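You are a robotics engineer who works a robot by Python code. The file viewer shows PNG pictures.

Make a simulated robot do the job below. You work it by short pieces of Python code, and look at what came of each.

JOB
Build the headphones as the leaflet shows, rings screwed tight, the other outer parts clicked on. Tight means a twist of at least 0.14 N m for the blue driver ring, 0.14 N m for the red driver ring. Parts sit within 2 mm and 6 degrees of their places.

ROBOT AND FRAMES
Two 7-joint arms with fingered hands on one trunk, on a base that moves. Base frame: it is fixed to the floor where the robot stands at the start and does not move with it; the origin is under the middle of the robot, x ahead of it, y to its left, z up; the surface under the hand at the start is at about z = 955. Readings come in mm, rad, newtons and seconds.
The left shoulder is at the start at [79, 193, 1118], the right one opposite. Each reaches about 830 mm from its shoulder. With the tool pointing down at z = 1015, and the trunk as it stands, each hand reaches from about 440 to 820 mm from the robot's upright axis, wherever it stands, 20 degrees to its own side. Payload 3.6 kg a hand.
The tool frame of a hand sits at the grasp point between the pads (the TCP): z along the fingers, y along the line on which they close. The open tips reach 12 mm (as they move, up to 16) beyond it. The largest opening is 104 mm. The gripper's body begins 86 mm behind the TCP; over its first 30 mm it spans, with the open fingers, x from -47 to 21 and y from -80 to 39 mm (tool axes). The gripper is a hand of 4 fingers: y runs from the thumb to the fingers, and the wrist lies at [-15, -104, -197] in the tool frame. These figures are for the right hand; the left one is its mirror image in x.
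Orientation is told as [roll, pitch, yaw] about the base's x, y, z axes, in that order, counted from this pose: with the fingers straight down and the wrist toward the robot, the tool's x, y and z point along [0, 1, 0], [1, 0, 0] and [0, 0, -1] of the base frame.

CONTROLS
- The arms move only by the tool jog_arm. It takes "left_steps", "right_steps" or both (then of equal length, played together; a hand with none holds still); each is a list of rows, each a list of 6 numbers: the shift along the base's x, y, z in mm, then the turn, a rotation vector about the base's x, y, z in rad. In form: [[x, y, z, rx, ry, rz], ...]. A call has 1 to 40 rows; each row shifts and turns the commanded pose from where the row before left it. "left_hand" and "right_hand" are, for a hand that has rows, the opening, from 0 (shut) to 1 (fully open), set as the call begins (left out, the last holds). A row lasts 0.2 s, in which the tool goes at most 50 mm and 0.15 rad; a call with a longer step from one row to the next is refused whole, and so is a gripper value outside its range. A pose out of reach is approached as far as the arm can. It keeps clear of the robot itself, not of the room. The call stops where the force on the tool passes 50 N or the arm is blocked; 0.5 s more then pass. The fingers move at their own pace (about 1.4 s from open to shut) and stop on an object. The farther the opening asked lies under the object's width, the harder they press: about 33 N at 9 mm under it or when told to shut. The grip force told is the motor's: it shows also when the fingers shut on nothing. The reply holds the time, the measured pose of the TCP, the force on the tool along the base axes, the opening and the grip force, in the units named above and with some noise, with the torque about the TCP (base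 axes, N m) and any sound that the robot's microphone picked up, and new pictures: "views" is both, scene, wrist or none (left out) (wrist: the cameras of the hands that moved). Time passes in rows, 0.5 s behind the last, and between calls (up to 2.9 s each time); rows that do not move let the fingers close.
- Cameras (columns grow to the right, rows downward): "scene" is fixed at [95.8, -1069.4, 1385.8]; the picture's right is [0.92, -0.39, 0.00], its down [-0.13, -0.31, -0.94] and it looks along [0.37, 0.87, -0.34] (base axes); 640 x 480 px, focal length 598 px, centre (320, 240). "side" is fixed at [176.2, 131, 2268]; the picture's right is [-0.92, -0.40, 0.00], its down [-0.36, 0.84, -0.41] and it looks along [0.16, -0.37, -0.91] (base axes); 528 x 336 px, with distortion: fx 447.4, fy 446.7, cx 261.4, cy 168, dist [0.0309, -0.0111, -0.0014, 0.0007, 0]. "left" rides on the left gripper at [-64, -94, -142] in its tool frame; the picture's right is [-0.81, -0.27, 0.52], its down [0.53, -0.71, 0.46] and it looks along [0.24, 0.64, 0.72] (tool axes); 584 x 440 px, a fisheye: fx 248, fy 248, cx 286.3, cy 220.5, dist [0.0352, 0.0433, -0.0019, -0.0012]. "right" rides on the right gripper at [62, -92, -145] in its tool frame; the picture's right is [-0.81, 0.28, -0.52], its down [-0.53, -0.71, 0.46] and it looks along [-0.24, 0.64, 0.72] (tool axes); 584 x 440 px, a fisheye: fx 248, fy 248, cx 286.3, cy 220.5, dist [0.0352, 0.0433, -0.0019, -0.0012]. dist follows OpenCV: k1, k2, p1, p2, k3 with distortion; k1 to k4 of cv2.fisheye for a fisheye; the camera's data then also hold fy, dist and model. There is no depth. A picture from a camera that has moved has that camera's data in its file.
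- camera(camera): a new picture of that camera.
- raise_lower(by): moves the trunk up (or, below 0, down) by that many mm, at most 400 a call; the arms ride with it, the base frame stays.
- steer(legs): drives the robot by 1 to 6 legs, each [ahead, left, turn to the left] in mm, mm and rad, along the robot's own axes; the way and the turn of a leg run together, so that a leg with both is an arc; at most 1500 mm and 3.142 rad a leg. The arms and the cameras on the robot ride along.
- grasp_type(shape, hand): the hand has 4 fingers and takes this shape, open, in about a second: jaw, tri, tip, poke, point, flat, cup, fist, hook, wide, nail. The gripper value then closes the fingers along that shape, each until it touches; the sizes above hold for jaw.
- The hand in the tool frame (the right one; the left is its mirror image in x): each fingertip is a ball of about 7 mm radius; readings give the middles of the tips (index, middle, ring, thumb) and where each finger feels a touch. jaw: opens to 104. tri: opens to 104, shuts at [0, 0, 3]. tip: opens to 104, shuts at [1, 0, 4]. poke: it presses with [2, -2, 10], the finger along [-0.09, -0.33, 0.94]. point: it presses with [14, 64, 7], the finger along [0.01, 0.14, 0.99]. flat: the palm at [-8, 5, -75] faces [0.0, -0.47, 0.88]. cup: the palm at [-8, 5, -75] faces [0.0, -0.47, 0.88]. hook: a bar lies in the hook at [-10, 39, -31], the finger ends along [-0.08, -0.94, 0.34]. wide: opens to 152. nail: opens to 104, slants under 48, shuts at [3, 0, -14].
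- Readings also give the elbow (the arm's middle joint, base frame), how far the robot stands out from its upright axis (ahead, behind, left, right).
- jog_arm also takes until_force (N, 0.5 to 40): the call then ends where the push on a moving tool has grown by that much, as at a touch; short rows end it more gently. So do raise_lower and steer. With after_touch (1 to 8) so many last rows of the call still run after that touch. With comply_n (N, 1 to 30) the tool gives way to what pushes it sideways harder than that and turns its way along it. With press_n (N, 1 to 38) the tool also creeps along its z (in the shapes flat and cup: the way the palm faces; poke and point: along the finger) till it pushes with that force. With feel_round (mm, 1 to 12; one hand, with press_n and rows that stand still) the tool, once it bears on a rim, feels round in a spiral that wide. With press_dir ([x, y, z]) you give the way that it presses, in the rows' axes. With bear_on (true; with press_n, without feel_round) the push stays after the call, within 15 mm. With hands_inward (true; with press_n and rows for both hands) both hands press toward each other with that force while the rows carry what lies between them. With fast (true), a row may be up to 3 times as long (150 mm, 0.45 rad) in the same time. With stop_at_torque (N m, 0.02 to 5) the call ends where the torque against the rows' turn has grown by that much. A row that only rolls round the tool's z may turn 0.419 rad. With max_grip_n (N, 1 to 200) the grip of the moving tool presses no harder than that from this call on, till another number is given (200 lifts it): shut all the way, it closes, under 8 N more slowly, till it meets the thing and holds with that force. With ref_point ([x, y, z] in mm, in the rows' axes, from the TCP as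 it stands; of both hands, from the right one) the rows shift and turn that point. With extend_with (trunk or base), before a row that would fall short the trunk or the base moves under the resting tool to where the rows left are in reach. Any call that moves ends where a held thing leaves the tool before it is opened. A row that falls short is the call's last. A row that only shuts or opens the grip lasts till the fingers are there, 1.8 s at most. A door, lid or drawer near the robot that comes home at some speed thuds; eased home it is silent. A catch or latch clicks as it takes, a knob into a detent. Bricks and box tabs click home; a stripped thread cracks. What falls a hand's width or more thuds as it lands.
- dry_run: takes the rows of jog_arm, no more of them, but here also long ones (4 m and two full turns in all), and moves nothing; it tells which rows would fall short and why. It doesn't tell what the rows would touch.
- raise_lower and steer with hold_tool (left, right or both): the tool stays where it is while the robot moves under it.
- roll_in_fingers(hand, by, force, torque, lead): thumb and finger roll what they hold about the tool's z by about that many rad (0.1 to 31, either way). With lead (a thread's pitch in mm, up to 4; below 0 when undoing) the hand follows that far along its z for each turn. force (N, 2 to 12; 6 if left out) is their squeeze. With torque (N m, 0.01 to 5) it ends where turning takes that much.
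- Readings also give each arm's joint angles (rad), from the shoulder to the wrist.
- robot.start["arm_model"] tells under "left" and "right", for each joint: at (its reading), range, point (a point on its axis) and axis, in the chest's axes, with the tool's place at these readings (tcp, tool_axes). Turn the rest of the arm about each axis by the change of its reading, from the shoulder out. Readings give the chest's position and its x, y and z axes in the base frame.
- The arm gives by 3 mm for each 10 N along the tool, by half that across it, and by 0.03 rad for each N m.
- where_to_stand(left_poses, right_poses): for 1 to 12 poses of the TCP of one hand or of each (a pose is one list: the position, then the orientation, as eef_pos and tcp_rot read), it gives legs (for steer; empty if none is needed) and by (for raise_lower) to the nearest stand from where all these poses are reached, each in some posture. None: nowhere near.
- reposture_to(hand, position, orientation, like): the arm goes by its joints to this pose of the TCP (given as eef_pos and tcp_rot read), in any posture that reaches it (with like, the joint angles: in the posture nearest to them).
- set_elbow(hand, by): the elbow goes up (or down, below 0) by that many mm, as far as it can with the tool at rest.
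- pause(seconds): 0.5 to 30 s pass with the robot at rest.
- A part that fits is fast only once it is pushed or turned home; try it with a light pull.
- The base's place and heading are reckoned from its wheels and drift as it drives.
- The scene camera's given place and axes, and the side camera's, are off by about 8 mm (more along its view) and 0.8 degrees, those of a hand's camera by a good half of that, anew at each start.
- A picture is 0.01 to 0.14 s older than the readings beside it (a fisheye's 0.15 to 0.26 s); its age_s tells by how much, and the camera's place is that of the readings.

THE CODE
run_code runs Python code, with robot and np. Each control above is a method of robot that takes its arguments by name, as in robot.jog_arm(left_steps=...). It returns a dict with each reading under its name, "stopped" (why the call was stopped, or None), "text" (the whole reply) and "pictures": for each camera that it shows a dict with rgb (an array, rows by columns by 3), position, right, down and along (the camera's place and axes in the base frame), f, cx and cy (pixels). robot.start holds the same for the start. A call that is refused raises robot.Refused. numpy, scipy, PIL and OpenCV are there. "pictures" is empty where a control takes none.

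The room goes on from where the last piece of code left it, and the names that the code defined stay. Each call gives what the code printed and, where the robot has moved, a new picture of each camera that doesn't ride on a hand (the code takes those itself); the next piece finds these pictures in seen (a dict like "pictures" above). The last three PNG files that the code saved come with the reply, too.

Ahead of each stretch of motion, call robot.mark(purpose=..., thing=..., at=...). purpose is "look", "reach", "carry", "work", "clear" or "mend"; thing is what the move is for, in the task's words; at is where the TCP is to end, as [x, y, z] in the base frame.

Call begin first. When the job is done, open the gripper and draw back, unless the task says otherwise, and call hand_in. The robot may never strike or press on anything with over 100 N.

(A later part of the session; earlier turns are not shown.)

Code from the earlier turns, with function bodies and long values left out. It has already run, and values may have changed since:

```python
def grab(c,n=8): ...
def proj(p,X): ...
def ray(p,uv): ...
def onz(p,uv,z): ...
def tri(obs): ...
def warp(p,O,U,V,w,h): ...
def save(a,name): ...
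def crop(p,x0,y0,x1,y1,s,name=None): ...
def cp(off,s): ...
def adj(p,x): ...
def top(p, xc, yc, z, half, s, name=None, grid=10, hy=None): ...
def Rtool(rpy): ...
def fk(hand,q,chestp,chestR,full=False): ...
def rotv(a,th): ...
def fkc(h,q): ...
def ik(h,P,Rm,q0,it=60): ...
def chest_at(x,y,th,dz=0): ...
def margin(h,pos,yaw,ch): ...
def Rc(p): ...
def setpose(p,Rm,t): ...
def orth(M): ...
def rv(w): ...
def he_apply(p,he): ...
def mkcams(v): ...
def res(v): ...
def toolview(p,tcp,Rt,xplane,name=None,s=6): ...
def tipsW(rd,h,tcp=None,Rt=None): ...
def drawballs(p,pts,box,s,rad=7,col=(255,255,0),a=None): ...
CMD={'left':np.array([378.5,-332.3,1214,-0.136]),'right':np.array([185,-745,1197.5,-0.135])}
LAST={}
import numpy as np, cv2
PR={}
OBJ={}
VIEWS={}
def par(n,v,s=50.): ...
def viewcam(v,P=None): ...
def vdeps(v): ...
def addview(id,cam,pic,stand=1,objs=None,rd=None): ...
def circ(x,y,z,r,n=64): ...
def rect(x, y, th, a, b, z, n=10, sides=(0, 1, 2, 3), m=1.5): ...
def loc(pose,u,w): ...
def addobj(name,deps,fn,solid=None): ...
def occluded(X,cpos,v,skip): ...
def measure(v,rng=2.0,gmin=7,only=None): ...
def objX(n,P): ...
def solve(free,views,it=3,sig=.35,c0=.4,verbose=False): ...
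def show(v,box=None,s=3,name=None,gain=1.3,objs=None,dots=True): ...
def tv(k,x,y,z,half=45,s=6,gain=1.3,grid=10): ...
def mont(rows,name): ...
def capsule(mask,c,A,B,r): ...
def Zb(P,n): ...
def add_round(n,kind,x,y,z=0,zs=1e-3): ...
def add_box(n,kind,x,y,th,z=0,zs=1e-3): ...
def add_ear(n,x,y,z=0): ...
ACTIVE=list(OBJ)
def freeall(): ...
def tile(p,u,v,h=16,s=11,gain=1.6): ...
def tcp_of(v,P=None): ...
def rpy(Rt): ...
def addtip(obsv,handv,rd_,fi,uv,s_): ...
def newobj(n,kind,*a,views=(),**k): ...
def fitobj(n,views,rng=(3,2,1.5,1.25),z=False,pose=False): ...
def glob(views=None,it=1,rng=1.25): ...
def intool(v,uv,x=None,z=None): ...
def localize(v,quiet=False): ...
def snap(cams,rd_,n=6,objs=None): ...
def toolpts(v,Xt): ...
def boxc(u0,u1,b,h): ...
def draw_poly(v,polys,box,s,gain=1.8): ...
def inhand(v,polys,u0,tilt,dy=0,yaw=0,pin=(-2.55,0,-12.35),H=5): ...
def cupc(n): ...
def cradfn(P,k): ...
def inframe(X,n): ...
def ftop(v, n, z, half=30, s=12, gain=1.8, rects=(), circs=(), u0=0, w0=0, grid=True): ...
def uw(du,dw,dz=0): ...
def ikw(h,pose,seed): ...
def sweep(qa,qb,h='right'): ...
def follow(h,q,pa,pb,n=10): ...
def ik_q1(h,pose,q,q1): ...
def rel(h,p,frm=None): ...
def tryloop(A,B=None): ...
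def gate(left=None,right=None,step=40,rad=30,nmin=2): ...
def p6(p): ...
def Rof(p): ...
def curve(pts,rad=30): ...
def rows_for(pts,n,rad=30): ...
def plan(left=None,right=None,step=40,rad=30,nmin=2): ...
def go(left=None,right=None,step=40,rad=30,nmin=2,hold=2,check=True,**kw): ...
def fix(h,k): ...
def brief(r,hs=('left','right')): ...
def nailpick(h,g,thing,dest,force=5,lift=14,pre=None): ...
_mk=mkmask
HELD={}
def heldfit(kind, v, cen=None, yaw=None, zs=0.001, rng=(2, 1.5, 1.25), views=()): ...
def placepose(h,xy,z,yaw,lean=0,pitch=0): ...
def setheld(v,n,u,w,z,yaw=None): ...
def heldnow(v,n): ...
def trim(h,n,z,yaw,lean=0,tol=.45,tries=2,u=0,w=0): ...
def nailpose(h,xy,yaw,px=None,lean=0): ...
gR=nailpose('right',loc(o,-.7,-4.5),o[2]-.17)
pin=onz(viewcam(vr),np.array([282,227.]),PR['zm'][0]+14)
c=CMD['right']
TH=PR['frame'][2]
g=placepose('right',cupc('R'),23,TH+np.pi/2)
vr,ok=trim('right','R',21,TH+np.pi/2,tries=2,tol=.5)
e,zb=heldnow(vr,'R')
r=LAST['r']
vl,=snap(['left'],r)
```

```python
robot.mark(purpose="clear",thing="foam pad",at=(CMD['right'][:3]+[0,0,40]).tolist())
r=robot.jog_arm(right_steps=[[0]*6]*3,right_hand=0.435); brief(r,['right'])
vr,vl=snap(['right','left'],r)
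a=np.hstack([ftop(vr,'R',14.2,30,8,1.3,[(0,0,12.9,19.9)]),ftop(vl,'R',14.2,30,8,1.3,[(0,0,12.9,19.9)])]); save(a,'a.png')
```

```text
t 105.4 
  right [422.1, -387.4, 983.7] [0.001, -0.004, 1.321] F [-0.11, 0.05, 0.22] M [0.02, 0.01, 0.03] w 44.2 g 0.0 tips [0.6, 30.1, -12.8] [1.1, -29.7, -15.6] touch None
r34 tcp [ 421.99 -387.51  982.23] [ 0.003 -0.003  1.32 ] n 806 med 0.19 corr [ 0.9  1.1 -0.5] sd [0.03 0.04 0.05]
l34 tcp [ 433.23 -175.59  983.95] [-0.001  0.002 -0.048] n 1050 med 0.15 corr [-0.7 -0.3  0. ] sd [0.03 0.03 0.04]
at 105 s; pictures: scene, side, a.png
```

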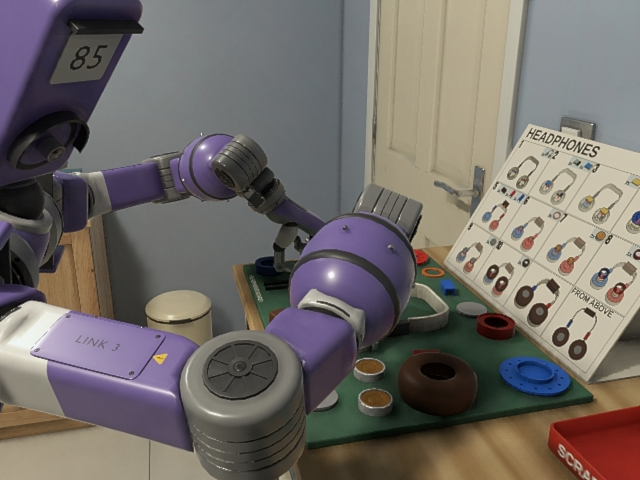

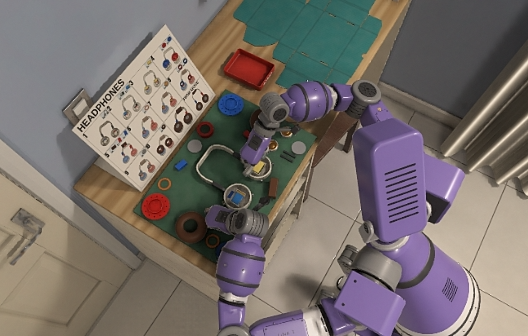

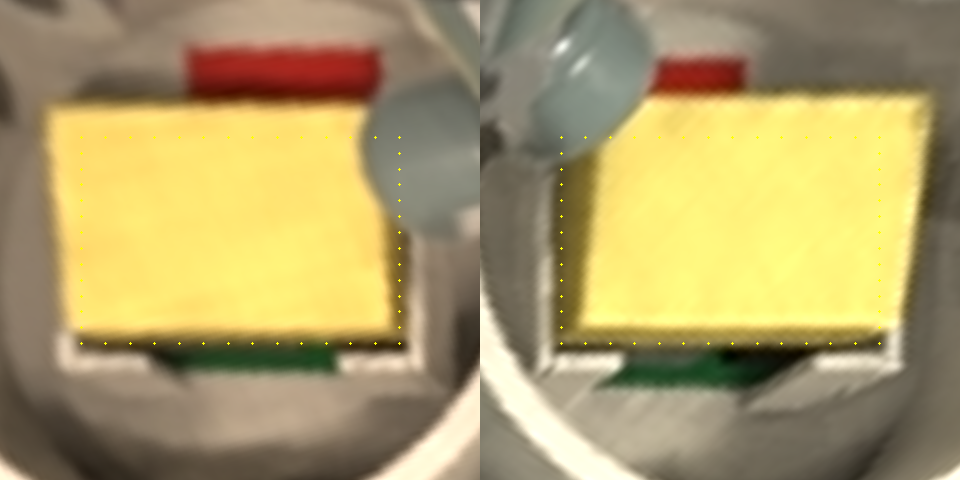

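```python
fix('right',vr); c=CMD['right'].copy(); TH=PR['frame'][2]; zm=PR['zm'][0]
def fpose(n,u,w,z,yawrel,lean=0): return p6([*(cupc(n)+uw(u,w)[:2]),PR['zm'][0]+z,PR['frame'][2]+yawrel,lean])
p0=fpose('R',26.5,0.5,19+3.7,np.pi/2)
robot.mark(purpose="mend",thing="foam pad",at=p0[:3].tolist())
r=go(right=[p0+[-8,0,30,0,0,0]],step=20,hold=0)
r=robot.grasp_type(shape='tip',hand='right')
r=robot.jog_arm(right_steps=[[0]*6],right_hand=0.02)
r=go(right=[p0+[0,0,14,0,0,0],p0],step=14,until_force=3)
vr,vl=snap(['right','left'],r); t_,Rt=tcp_of(vr); T=t_+np.array(r['right_fingertips'])[[0,3]]@Rt.T; print(inframe(T,'R'),T[:,2]-zm)
save(np.hstack([ftop(vr,'R',19.5,36,7,1.3,[(0,0,12.9,19.9)]),ftop(vl,'R',19.5,36,7,1.3,[(0,0,12.9,19.9)])]),'a.png')
```

```text
t 106.7 
  right [434.1, -389.6, 1019.8] [0.002, -0.005, 1.436] F [-0.5, 0.5, 0.2] M [0.01, 0.02, 0.0] w 44.2 g 0.0 tips [0.6, 30.1, -12.8] [1.1, -29.7, -15.6] touch None
t 115.3 
  right [441.8, -390.0, 992.1] [0.002, -0.003, 1.436] F [-0.12, 0.62, 0.09] M [-0.02, -0.01, -0.03] w 57.0 g 0.1 tips [0.1, 52.4, 4.1] [0.2, -14.9, 3.3] touch None
r35 tcp [ 440.67 -389.11  990.14] [ 0.002 -0.002  1.436] n 867 med 0.19 corr [ 0.3  2.7 -1.2] sd [0.03 0.03 0.04]
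l35 tcp [ 433.45 -174.99  983.71] [-0.002  0.001 -0.049] n 1085 med 0.15 corr [-0.5 -0.  -0.2] sd [0.03 0.03 0.04]
[[ 25.48  54.  ]
 [ 25.36 -13.3 ]] [18.807 19.502]
at 118 s; pictures: scene, side, a.png
```

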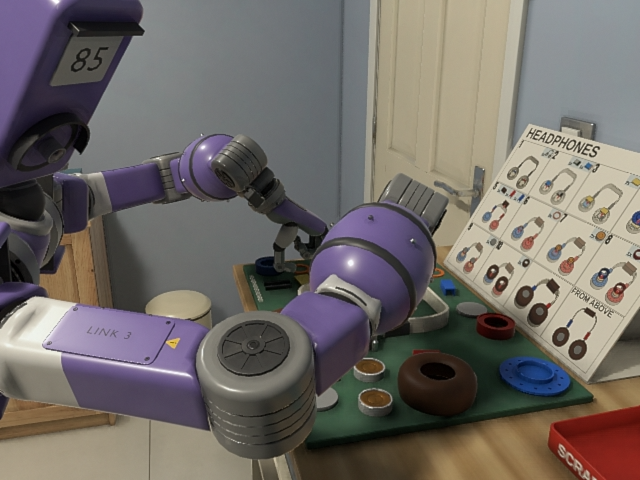

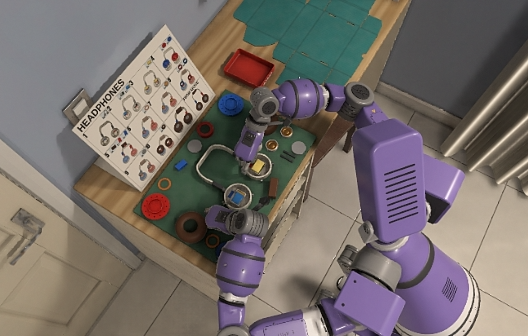

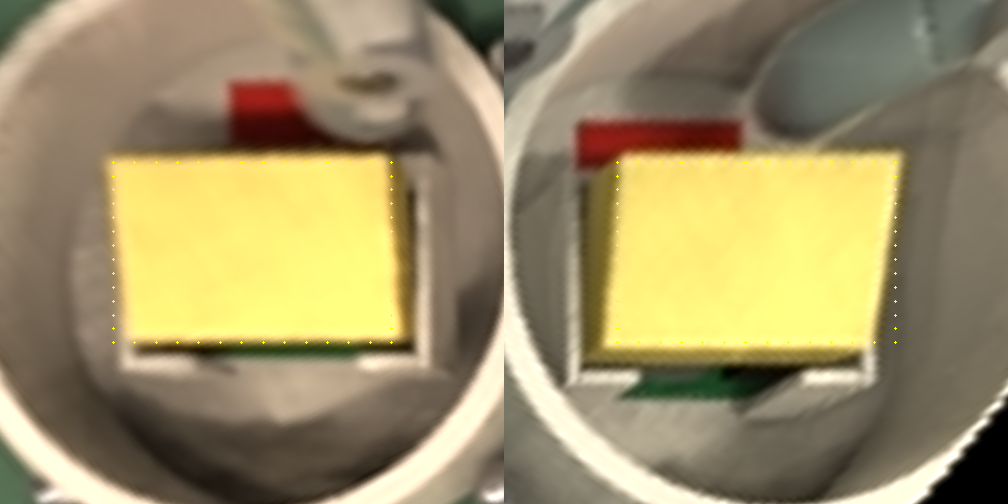

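```python
print(r['text'])
save(np.hstack([np.clip(crop(vr['pic'],220,150,420,350,3.5)*1.4,0,255),np.clip(crop(vl['pic'],384,60,584,260,3.5)*1.4,0,255)]),'a.png')
```

```text
clock: 115.3
left_eef_pos: [435.3, -175.1, 983.4]
left_tcp_rot: [-0.002, 0.002, -0.049]
left_wrist_force: [0.1, 0.0, -0.1]
left_mean force: [-0.19, -0.16, -0.04]
left_moment: [-0.01, -0.02, -0.01]
left_width: 32.8
left_gripper_force: 0.0
left_shape: nail
left_fingertips: [[-1.3, 24.2, -13.0], [9.6, -4.4, -46.8], [24.5, -7.2, -55.3], [-0.8, -25.0, -15.1]]
left_joint angles: [1.995, 0.887, -1.196, 2.171, 1.03, -1.67, 1.25]
left_elbow: [262.9, 113.7, 1100.1]
right_eef_pos: [441.8, -390.0, 992.1]
right_tcp_rot: [0.002, -0.003, 1.436]
right_wrist_force: [-0.1, 0.6, -0.6]
right_mean force: [-0.12, 0.62, 0.09]
right_moment: [-0.02, -0.01, -0.03]
right_width: 57.0
right_gripper_force: 0.1
right_shape: tip
right_fingertips: [[0.1, 52.4, 4.1], [-8.5, -3.9, -47.3], [-24.4, -7.5, -55.8], [0.2, -14.9, 3.3]]
right_joint angles: [2.04, 0.6, -1.216, 1.459, 1.897, -1.377, -0.717]
right_elbow: [212.6, -648.9, 1105.3]
right joints allow a turn about the tool's z of: [4.014, -1.222]
trunk travel left (down, up): [-350.0, 186.0]
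robot x, y, heading: [-87.4, -262.7, -0.142]
stands out: [610.0, 273.0, 488.0, 422.0]
chest position: [-29.6, -267.0, 1128.5]
chest axes: [[0.8439, -0.116, -0.5237], [0.1362, 0.9907, 0.0], [0.5188, -0.0713, 0.8519]]
at 118 s; pictures: a.png
```

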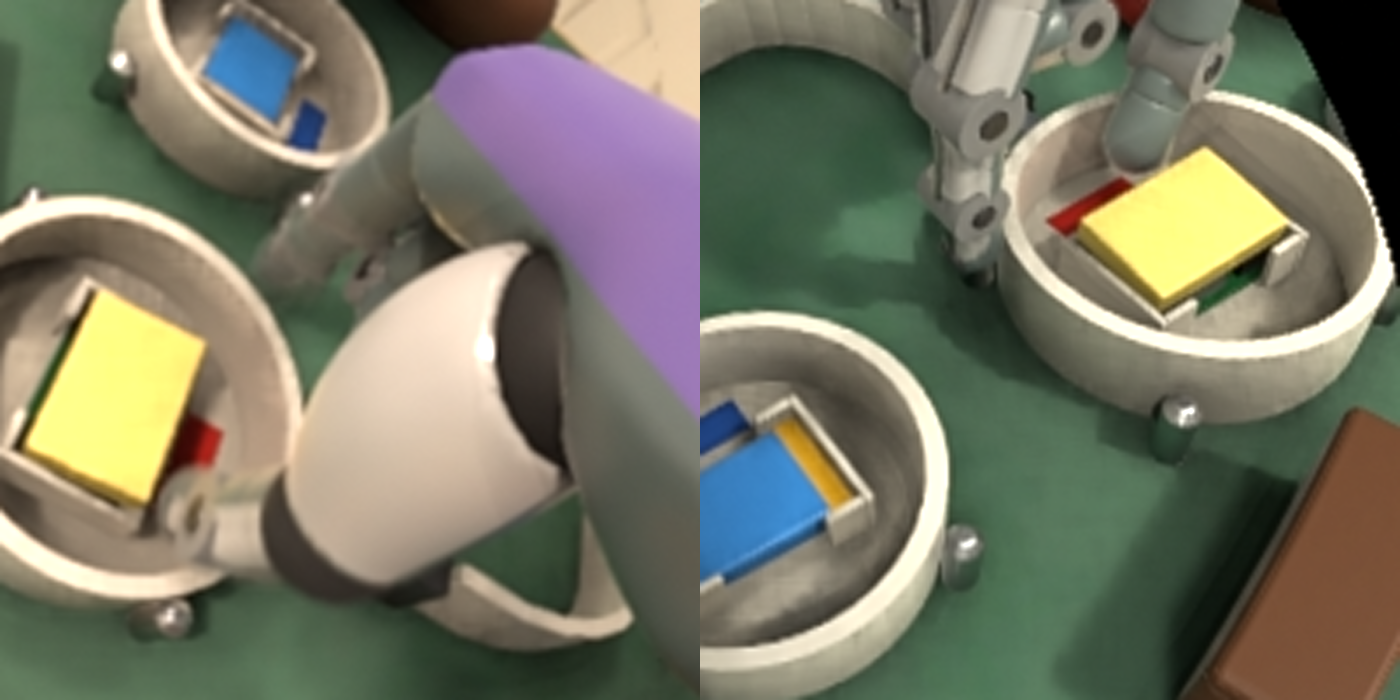

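```python
r=robot.pause(seconds=0.5); brief(r,['right'])
t_,Rt=tcp_of(vr); T=t_+np.array(r['right_fingertips'])[[0,3]]@Rt.T; print(inframe(T,'R'),T[:,2]-zm)
```

```text
t 120.6 
  right [441.3, -389.5, 990.5] [0.002, -0.003, 1.436] F [0.31, 2.68, 0.34] M [0.07, -0.01, 0.01] w 35.8 g 4.7 tips [0.1, 37.4, 3.9] [1.1, -3.6, 0.9] touch [[0.2, 32.7, 5.5], None, None, None]
[[25.48 39.  ]
 [24.47 -2.01]] [18.984 21.922]
at 121 s; pictures: scene, side
```

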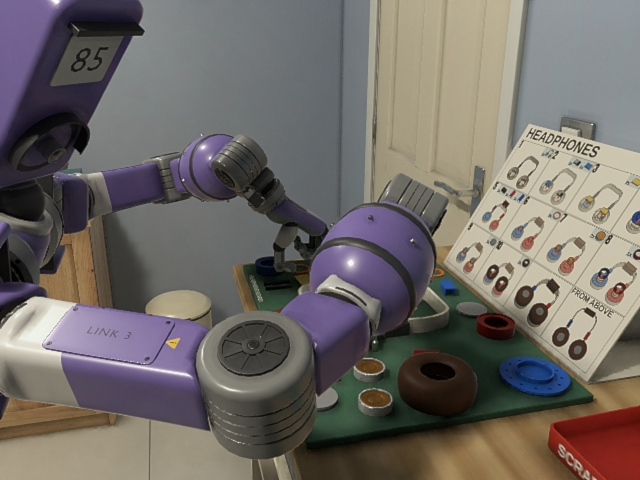

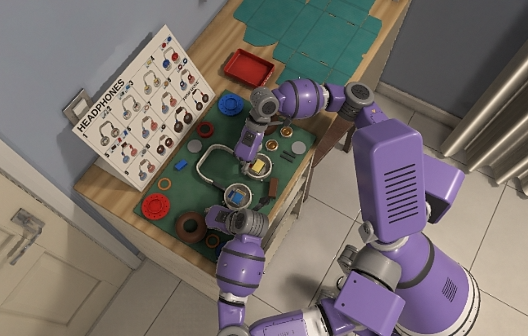

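```python
robot.mark(purpose="mend",thing="foam pad",at=fpose('R',20,6,21,0)[:3].tolist())
d=uw(-5.2/3,4.5/3,-1.5/3)
r=robot.jog_arm(right_steps=[d,d,d,[0]*6,[0]*6]); brief(r,['right'])
fix('right',vr); CMD['right'][:3]+=np.array(d[:3])*3
vr,vl=snap(['right','left'],r); t_,Rt=tcp_of(vr); T=t_+np.array(r['right_fingertips'])[[0,3]]@Rt.T; print(inframe(T,'R'),T[:,2]-zm)
save(np.hstack([ftop(vr,'R',14.5,36,7,1.3,[(0,0,12.9,19.9)]),ftop(vl,'R',14.5,36,7,1.3,[(0,0,12.9,19.9)])]),'a.png')
```

```text
t 122.0 
  right [438.2, -384.1, 990.2] [-0.001, -0.006, 1.432] F [3.02, 1.87, 0.78] M [0.03, 0.07, -0.08] w 28.4 g 5.4 tips [0.3, 33.8, 4.2] [1.1, -0.5, 1.0] touch [[2.0, 30.4, 3.8], None, None, None]
r36 tcp [ 438.16 -382.94  988.55] [ 0.003 -0.001  1.433] n 756 med 0.18 corr [ 0.4  3.3 -0.6] sd [0.03 0.04 0.04]
l36 tcp [ 433.83 -174.08  983.24] [-0.005  0.001 -0.049] n 1000 med 0.2 corr [-0.4  1.  -0.5] sd [0.03 0.03 0.04]
[[22.04 41.17]
 [21.15  6.87]] [17.05  20.232]
at 125 s; pictures: scene, side, a.png
```

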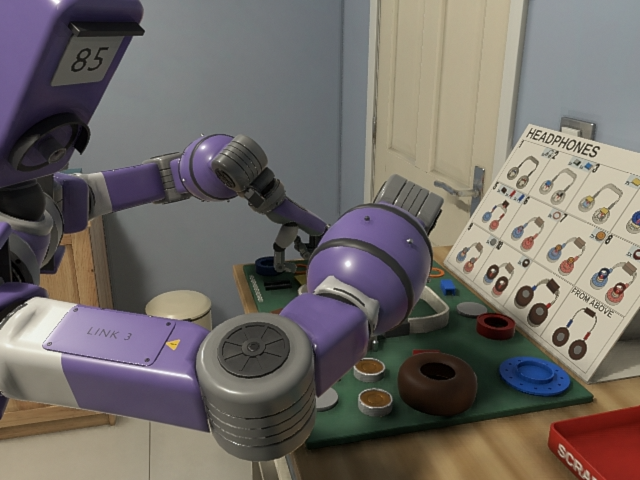

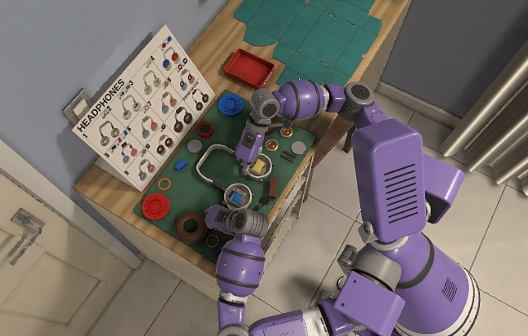

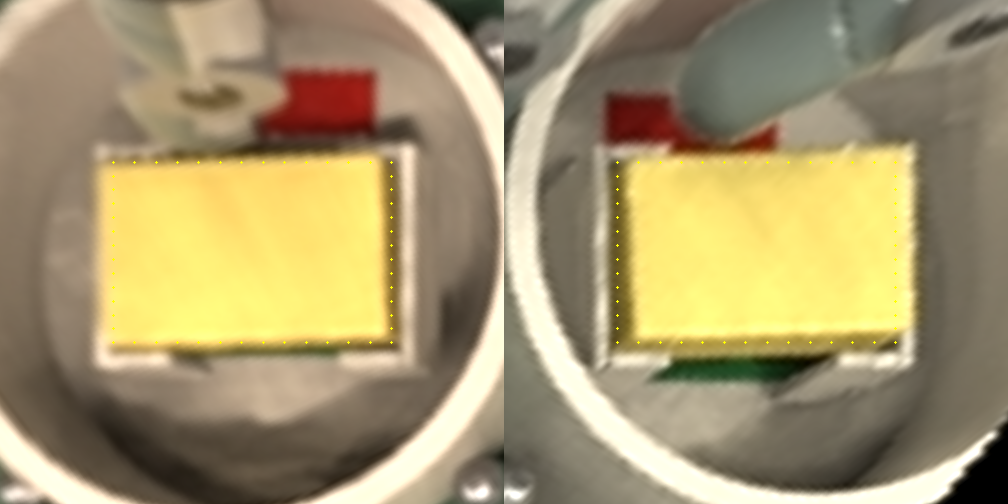

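```python
fix('right',vr); c=CMD['right'].copy(); ob=PR['o_bafB']
hov=p6([ob[0]-4,ob[1],1030,.55])
robot.mark(purpose="clear",thing="foam pad",at=hov[:3].tolist())
d=np.array(uw(1.5,10,9)); r=go(right=[c+d,c+d+[0,0,45,0,0,0],p6([520,-490,1045,.9]),hov],step=34,rad=12,hold=0)
r=robot.grasp_type(shape='tri',hand='right'); print(r['right_fingertips'],r['right_width'])
fix('left','l34')
o=PR['o_foamL']; gL=nailpose('left',np.array(o[:2])+[0,-1.0],o[2]-np.pi/2-.03)
r,ok=nailpick('left',gL,'foam pad',[*cupc('B'),981])
if ok:
    ACTIVE.remove('foamL'); vl,vr,vs=snap(['left','right','scene'],r)
    n=heldfit('foam',vl,Rof(gL).T@(np.r_[o[:2],PR['zm'][0]]-gL[:3]),o[2]-gL[3])
    save(np.hstack([show(vl,(230,210,350,330),5,objs=[n],dots=False,gain=2),np.clip(crop(vs['pic'],310,290,385,365,8)*1.4,0,255)]),'a.png')
```

```text
t 128.6 
  right [588.9, -567.0, 1030.2] [0.003, 0.0, 0.562] F [0.1, -0.3, -0.3] M [-0.01, 0.0, 0.01] w 0.0 g 0.1 tips [1.3, 9.2, 4.8] [0.1, -9.4, 3.3] touch None
[[8.6, 55.8, 3.0], [-9.4, 55.1, 4.5], [-25.4, -6.4, -54.4], [0.4, -55.1, 2.9]] 95.8
t 131.2 stopped in row 3 (left hand): the force on the tool changed by as much as was asked; the commanded pose now lies on the row's line, as far along as the tool got
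  left [433.6, -177.5, 966.5] [-0.002, 0.002, -0.049] F [0.6, 0.5, 0.7] M [-0.01, 0.04, 0.0] w 32.7 g 0.1 tips [-1.3, 24.2, -13.0] [-1.8, -24.9, -15.0] touch [None, None, None, [3.0, -26.2, -6.8]]
t 132.3 
  left [433.4, -175.8, 967.3] [-0.002, 0.004, -0.049] F [-0.35, -0.03, 2.01] M [0.01, 0.07, 0.02] w 33.0 g 0.0 tips [-1.3, 24.2, -13.0] [-1.8, -24.9, -15.0] touch [None, None, None, [1.6, -26.5, -6.6]]
CHECK contact
at 132 s; pictures: scene, side
```

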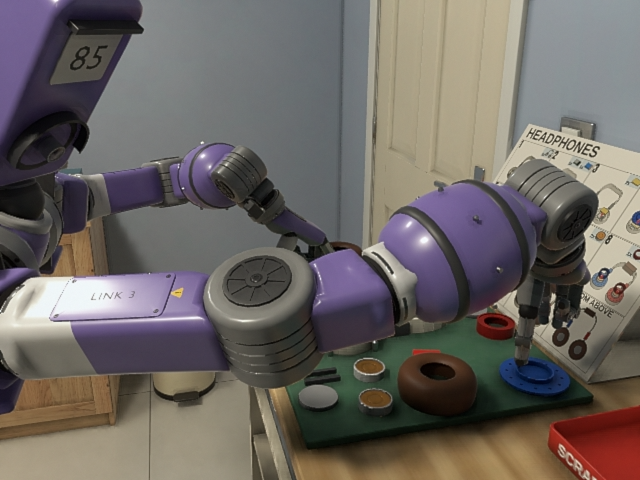

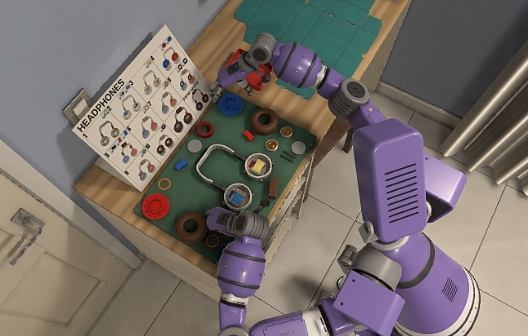

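```python
CMD['left']=p6([433,-176,966.5,-.049]); CMD['right']=p6([590.6,-565.2,1030,.55])
vl,vr,vs=snap(['left','right','scene'],r)
def wt(v,x,y,z,half=35,s=7,gain=2): 
    c=dict(viewcam(v)); c['rgb']=c['rgb']*gain; return top(c,x,y,PR['zm'][0]+z,half,s,None,5 if s>8 else 10)
save(np.hstack([wt(vl,395,-178,5,gain=3),wt(VIEWS['l7'],395,-178,5),wt(VIEWS['l17'],395,-178,5)]),'a.png')
t_,Rt=tcp_of(vl); print(t_+Rt@[2,-26.3,-6.7]-[0,0,PR['zm'][0]])
```

```text
l37 tcp [ 432.11 -175.    966.01] [-0.004  0.002 -0.048] n 1144 med 0.2 corr [0.2 1.4 1.2] sd [0.03 0.03 0.04]
r37 tcp [ 589.26 -568.36 1029.77] [0.004 0.003 0.559] n 1026 med 0.2 corr [0.6 0.3 0. ] sd [0.09 0.05 0.1 ]
[ 405.957 -171.708    5.436]
at 139 s; pictures: a.png
```

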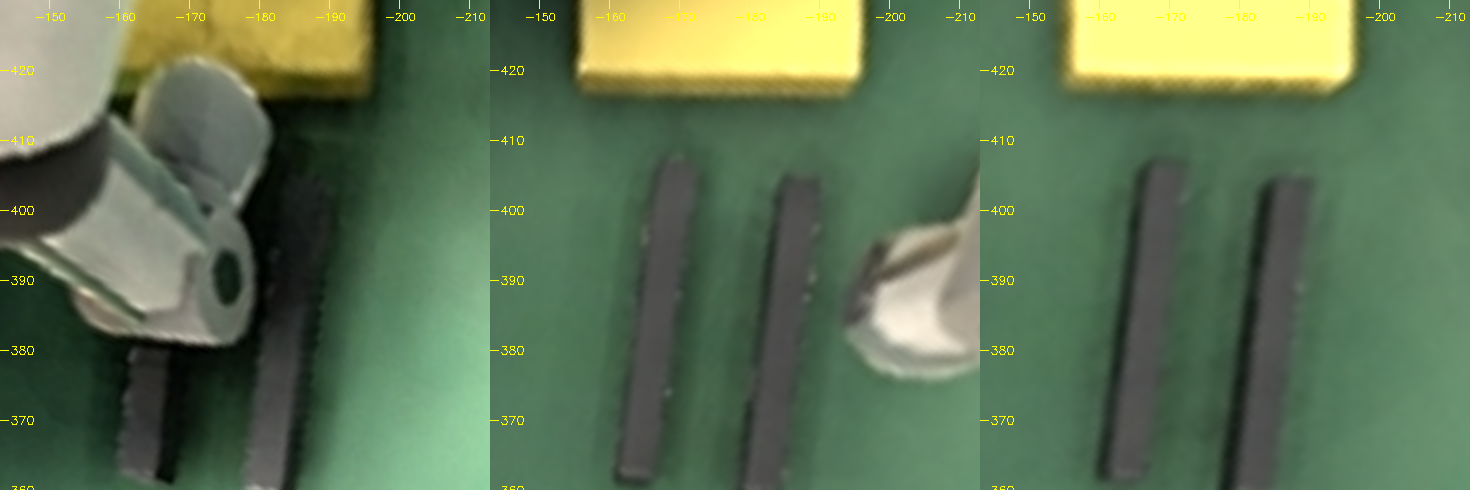

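```python
def refit_frame(views,extra=()):
    old=PR['frame'].copy()
    for g_ in (2,1.25):
        for v in views: measure(v,g_)
        s_=solve(['frame',*extra]+['n_'+v['id'] for v in views if v['cam'] in('left','right')],views,3,verbose=g_<2)
    print('frame',PR['frame'],'moved',PR['frame']-old,s_['frame'])
    for v in views:
        if v['cam'] in('left','right'): print(v['id'],tcp_of(v)[0].round(2))
for k in list(VIEWS):
    if k not in ('s0','d0') and int(k[1:])<35: VIEWS[k].pop('mask2',None)
refit_frame([vl,vr,vs,VIEWS['l36'],VIEWS['r36']])
fix('left',vl); c=CMD['left'].copy()
robot.mark(purpose="mend",thing="foam pad",at=[c[0],c[1]-1,961])
r=go(left=[c+[0,-1.2,1.5,.045,0,.04]],step=12,hold=0)
r=robot.jog_arm(left_steps=[[0]*6]*7,press_n=3); brief(r,['left'])
CMD['left'][2]=962
vl,=snap(['left'],r)
show(vl,(230,210,350,330),5,'a.png',objs=['foamL'],dots=False,gain=3);
```

```text
n 4456 median |r| 0.158
frame [ 422.957 -328.6     -0.135] moved [-0.226 -0.89  -0.   ] [0.028 0.037 0.   ]
l37 [ 431.86 -175.78  966.33]
r37 [ 589.19 -568.32 1029.6 ]
l36 [ 433.62 -174.88  983.58]
r36 [ 437.93 -383.8   988.51]
t 140.3 
  left [434.9, -176.4, 967.1] [-0.003, 0.038, -0.001] F [0.0, 0.7, -0.3] M [0.01, 0.01, -0.01] w 32.8 g 0.0 tips [-1.3, 24.2, -13.0] [-1.8, -24.9, -15.0] touch None
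t 142.0 
  left [434.3, -176.7, 962.4] [-0.003, 0.038, -0.003] F [-0.13, -0.23, 1.23] M [0.01, 0.01, 0.02] w 33.5 g 0.0 tips [-1.3, 24.2, -13.0] [-2.0, -25.1, -15.6] touch [None, None, None, [2.1, -26.2, -11.4]]
l38 tcp [ 432.05 -176.75  961.92] [-0.002  0.038 -0.003] n 1162 med 0.15 corr [-0.8  1.2 -0.7] sd [0.03 0.02 0.03]
at 142 s; pictures: scene, side, a.png
```

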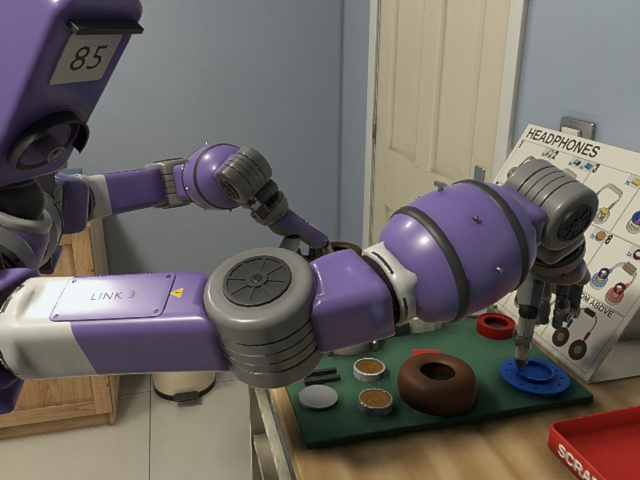

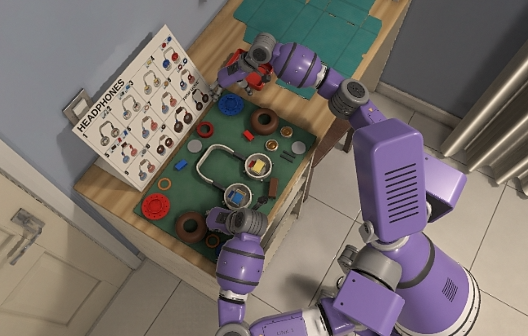

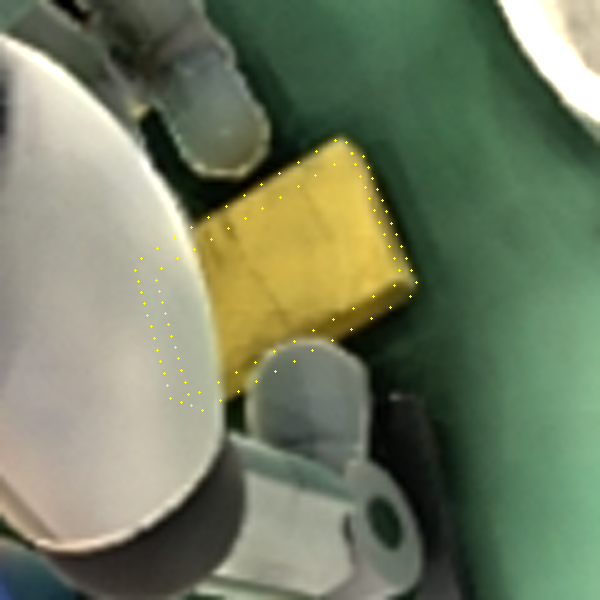

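```python
fix('left',vl); gL=CMD['left'].copy()
robot.mark(purpose="reach",thing="foam pad",at=gL[:3].tolist())
r=robot.jog_arm(left_steps=[[0]*6]*3,left_hand=0,max_grip_n=5,press_n=2); brief(r,['left'])
robot.mark(purpose="carry",thing="foam pad",at=[*cupc('B'),981])
r=robot.jog_arm(left_steps=[[0,0,6,0,0,0],[0,0,8,0,0,0],[0]*6,[0]*6]); brief(r,['left']); CMD['left'][2]+=13
ACTIVE.remove('foamL'); vl,=snap(['left'],r); o=PR['o_foamL']
n=heldfit('foam',vl,Rof(gL).T@(np.r_[o[:2],PR['zm'][0]]-gL[:3]),o[2]-gL[3])
show(vl,(230,210,350,330),5,'a.png',objs=[n],dots=False,gain=2.5);
```

```text
t 144.2 
  left [434.2, -176.5, 962.0] [-0.003, 0.038, -0.003] F [-0.58, 0.0, 1.77] M [-0.04, 0.05, 0.0] w 21.2 g 4.8 tips [-3.4, 17.7, -12.1] [-3.1, -20.0, -14.6] touch [[-1.3, 12.7, -11.3], None, None, [-1.8, -14.0, -11.2]]
t 145.2 
  left [432.8, -176.0, 973.9] [-0.003, 0.038, -0.003] F [-0.33, 0.31, 0.43] M [-0.03, -0.03, -0.02] w 19.9 g 2.6 tips [-1.3, 17.1, -12.8] [-1.8, -19.4, -15.0] touch [[0.1, 11.9, -9.1], None, None, [-0.1, -13.5, -8.1]]
l39 tcp [ 431.85 -176.12  973.84] [-0.002  0.038 -0.004] n 1224 med 0.15 corr [-1.3  0.2  0.2] sd [0.03 0.03 0.04]
held_l39 [ 430.4   -175.389    1.56 ] z [11.911] sd [0.261 0.104 0.014] n 21 med 0.14
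in hand [ 0.71 -1.66 -5.34] 1.563182052377732
at 146 s; pictures: scene, side, a.png
```

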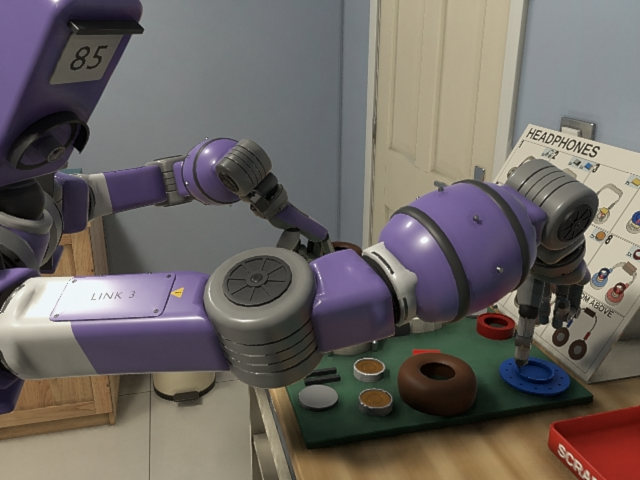

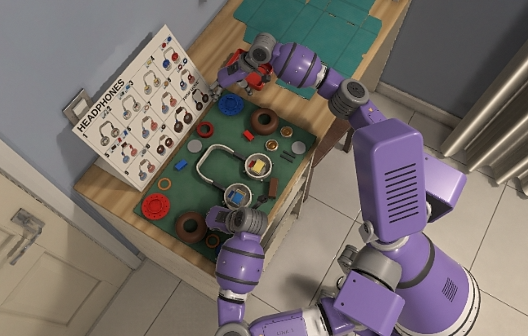

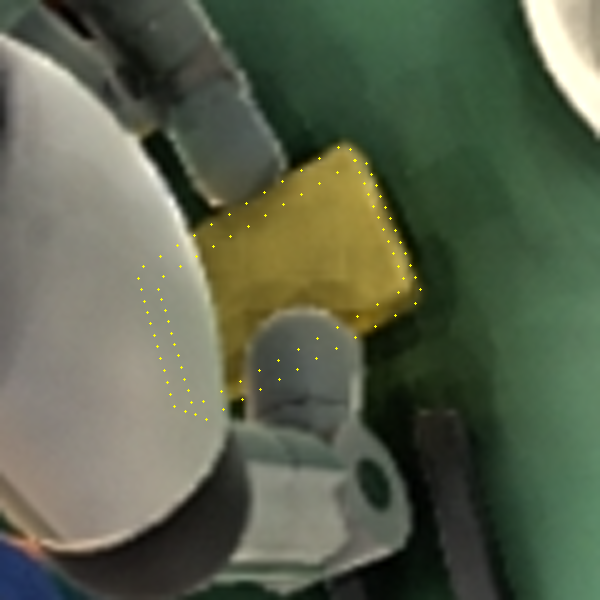

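```python
fix('left',vl); c=CMD['left']; TH=PR['frame'][2]
def placepose(h,xy,z,yaw,lean=None,pitch=None):
    H=HELD[h]; g=p6([0,0,0,yaw-(H['yaw'] or 0),CMD[h][4] if lean is None else lean,CMD[h][5] if pitch is None else pitch]); g[:3]=np.r_[xy,PR['zm'][0]+z]-Rof(g)@H['cen']; return g
g=placepose('left',cupc('B'),20.5,TH+np.pi/2)
r=go(left=[c+[0,0,30,0,0,0],g+[0,0,22,0,0,0],g],step=30,rad=16)
vl,vr=snap(['left','right'],r); n=heldfit('foam',vl); e,zb=heldnow(vl,'B')
save(np.hstack([ftop(vl,'B',zb+5.6,28,9,1.3,[(0,0,12.9,19.9)]),ftop(vl,'B',13.6,28,9,1.3,[(0,0,13.8,20.8)]),ftop(vr,'B',zb+5.6,28,9,1.3,[(0,0,12.9,19.9)])]),'a.png')
```

```text
t 149.5 
  left [433.2, -270.0, 983.1] [0.001, 0.041, -0.123] F [-0.15, -0.3, -0.08] M [0.02, -0.01, 0.01] w 19.9 g 3.3 tips [-1.3, 17.1, -12.8] [-1.8, -19.4, -15.0] touch [[0.1, 11.6, -8.9], None, None, [0.0, -14.0, -8.2]]
l40 tcp [ 432.45 -270.57  983.19] [ 0.001  0.039 -0.124] n 1373 med 0.15 corr [-0.6  1.2 -0.9] sd [0.02 0.03 0.03]
r40 tcp [ 589.29 -568.13 1029.51] [0.002 0.001 0.56 ] n 1024 med 0.18 corr [ 0.3  0.4 -0.2] sd [0.08 0.05 0.09]
held_l40 [ 431.54  -268.85     1.405] z [21.272] sd [0.163 0.174 0.011] n 17 med 0.21
in hand [ 1.59 -1.33 -5.35] 1.529595369627624
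part at u,w [0.46 0.27] z 21.27 yaw 1.54
at 152 s; pictures: scene, side, a.png
```

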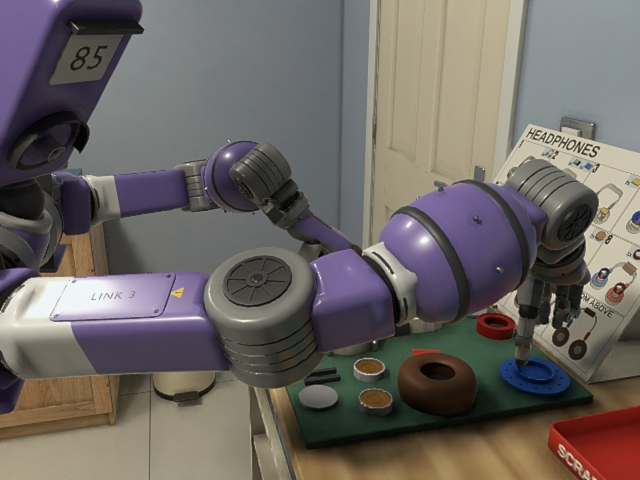

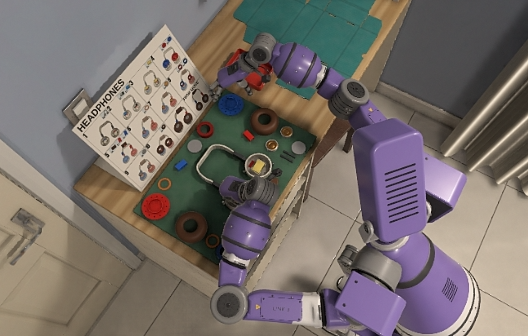

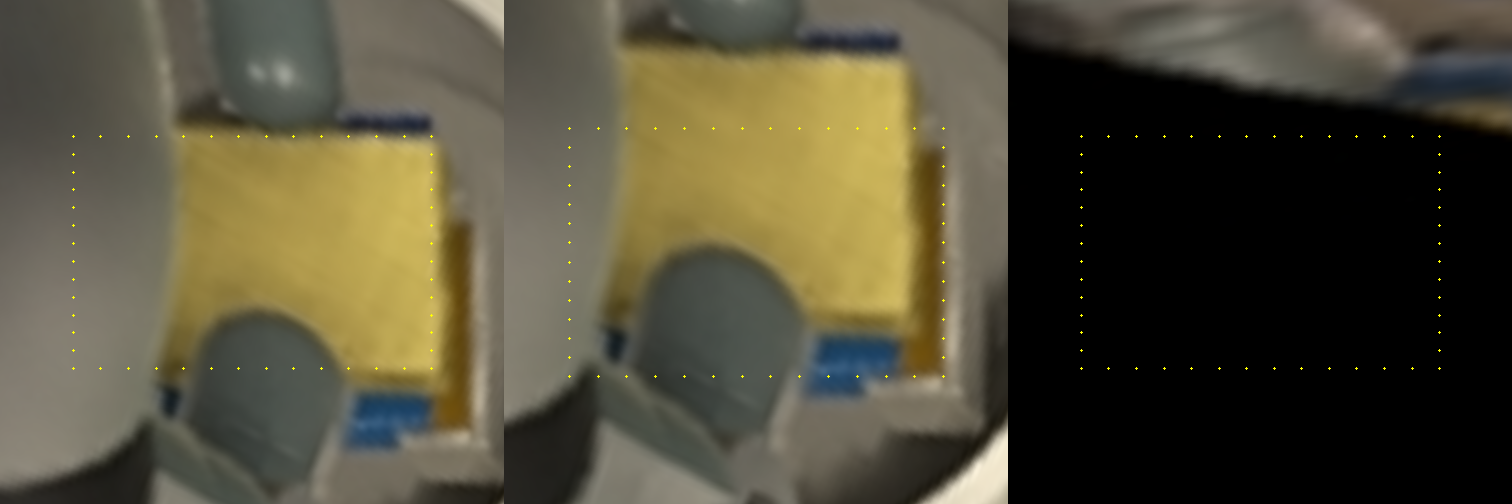

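```python
setheld(vl,'B',0.1,-0.2,zb,np.pi/2-.013); fix('left',vl)
def trim(h,n,z,yaw,tol=.45,tries=2,u=0,w=0):
    for i in range(tries):
        g=placepose(h,cupc(n)+uw(u,w)[:2],z,CMD[h][3] if yaw is None else yaw)
        d=g-CMD[h]; r=robot.jog_arm(**{h+'_steps':[[*map(float,d[:3]),0,0,float(d[3])],[0]*6,[0]*6]}); LAST['r']=r; CMD[h]=g
        v,=snap([h],r); e,zb=heldnow(v,n); fix(h,v)
        if abs(e-[u,w]).max()<tol: return v,True
    return v,False
vl,ok=trim('left','B',18.8,TH+np.pi/2,tol=.42,tries=3,w=.15); e,zb=heldnow(vl,'B'); brief(LAST['r'],['left'])
a=ftop(vl,'B',zb+5.6,28,9,1.3,[(0,0,12.9,19.9)])
if ok:
    robot.mark(purpose="clear",thing="foam pad",at=(CMD['left'][:3]+[0,0,40]).tolist())
    r=robot.jog_arm(left_steps=[[0]*6]*3,left_hand=0.33,max_grip_n=20); brief(r,['left'])
    vl,=snap(['left'],r); a=np.hstack([a,ftop(vl,'B',16.3,28,9,1.3,[(0,0,12.9,19.9)])])
save(a,'a.png')
```

```text
in hand {'cen': array([ 1.128, -1.695, -5.334]), 'yaw': np.float64(1.5471841140271874)}
l41 tcp [ 432.64 -269.65  981.56] [-0.001  0.035 -0.116] n 1352 med 0.15 corr [-0.5  0.4  1. ] sd [0.02 0.03 0.03]
part at u,w [0.13 0.72] z 19.63 yaw 1.566
l42 tcp [ 432.62 -269.74  981.32] [-0.002  0.03  -0.108] n 1358 med 0.15 corr [ 0.1  0.6 -1. ] sd [0.02 0.03 0.03]
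part at u,w [0.09 0.63] z 19.38 yaw 1.574
l43 tcp [ 432.19 -270.16  981.12] [-0.002  0.027 -0.106] n 1368 med 0.16 corr [-0.8 -0.  -1.2] sd [0.02 0.03 0.03]
part at u,w [-0.3   0.15] z 19.18 yaw 1.576
part at u,w [-0.3   0.15] z 19.18 yaw 1.576
t 160.7 
  left [432.7, -270.7, 981.5] [-0.001, 0.029, -0.103] F [-0.43, 0.88, 5.05] M [-0.02, -0.17, 0.02] w 20.4 g 5.4 tips [-2.1, 17.2, -12.7] [-2.8, -19.3, -16.0] touch [[0.5, 12.2, -9.2], None, None, [-0.3, -14.0, -8.2]]
t 163.1 
  left [432.6, -270.6, 981.6] [0.001, 0.03, -0.105] F [-0.26, 0.19, 0.35] M [-0.03, 0.0, -0.02] w 36.1 g 0.1 tips [-1.6, 24.9, -13.9] [-2.6, -24.7, -14.5] touch None
l44 tcp [ 432.14 -270.08  981.14] [-0.002  0.028 -0.107] n 1376 med 0.16 corr [-0.8  0.1 -1.1] sd [0.02 0.03 0.03]
at 164 s; pictures: scene, side, a.png
```

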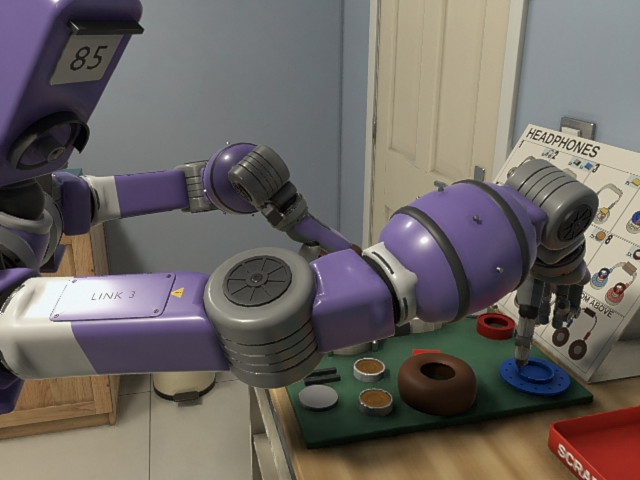

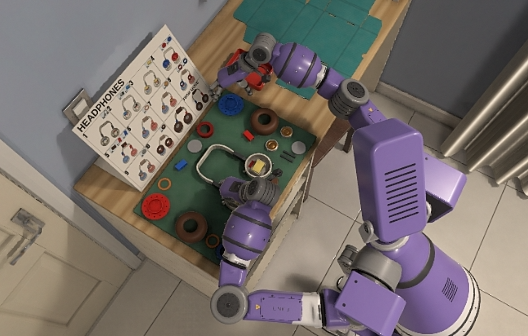

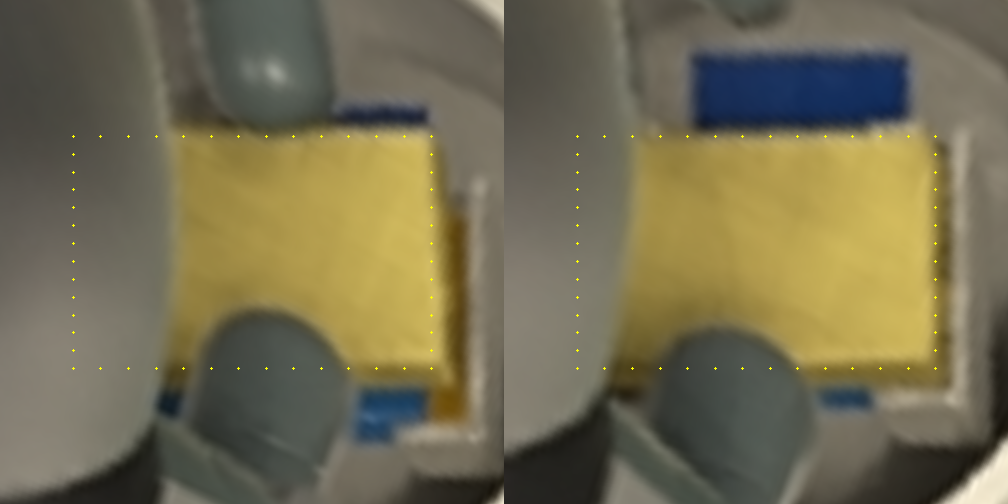

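```python
fix('left',vl); c=CMD['left'].copy()
robot.mark(purpose="clear",thing="foam pad",at=[455,-228,1045])
r=go(left=[c+[0,0,32,0,0,0],p6([455,-228,1045,-.2])],step=34,rad=25)
r=robot.grasp_type(shape='tri',hand='left'); print(r['left_fingertips'])
vl,vr,vd=snap(['left','right','side'],r); refit_frame([vl,vr])
newobj('fB','foam',*cupc('B'),PR['frame'][2]+np.pi/2,z=10.5,zs=3,views=[vl,VIEWS['l44']]); OBJ['fB']['held']=True
newobj('fR','foam',*cupc('R'),PR['frame'][2]+np.pi/2,z=10.5,zs=3,views=[vl,VIEWS['l36'],VIEWS['r36']])
save(np.hstack([ftop(vl,'B',16.5,28,9,1.3,[(0,0,12.9,19.9)]),ftop(vl,'R',16.5,28,9,1.3,[(0,0,12.9,19.9)]),np.clip(crop(vl['pic'],310,220,436,346,4)*1.3,0,255)]),'a.png')
for k in [vl['id'],'l44','l36','r36']: VIEWS[k]['objs']=[n for n in VIEWS[k]['objs'] if n not in('fB','fR')]
```

```text
t 164.9 
  left [456.4, -228.5, 1044.8] [-0.003, -0.002, -0.202] F [0.06, 0.37, 0.29] M [0.01, -0.02, 0.03] w 35.7 g 0.1 tips [-1.6, 24.9, -13.9] [-2.6, -24.7, -14.5] touch None
[[-7.5, 57.7, 2.9], [8.8, 53.3, 4.2], [24.9, -6.9, -55.8], [-0.5, -57.8, 1.5]]
l45 tcp [ 455.03 -229.09 1043.11] [-0.003 -0.004 -0.202] n 1566 med 0.13 corr [0.2 0.6 0.2] sd [0.04 0.04 0.04]
r45 tcp [ 589.28 -568.12 1029.57] [0.002 0.001 0.56 ] n 1035 med 0.18 corr [ 0.3  0.4 -0.2] sd [0.08 0.05 0.09]
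n 2606 median |r| 0.139
frame [ 423.063 -328.808   -0.135] moved [ 0.106 -0.208 -0.   ] [0.04  0.058 0.   ]
l45 [ 455.08 -229.3  1043.24]
r45 [ 589.3  -568.1  1029.44]
at 171 s; pictures: scene, side, a.png
```

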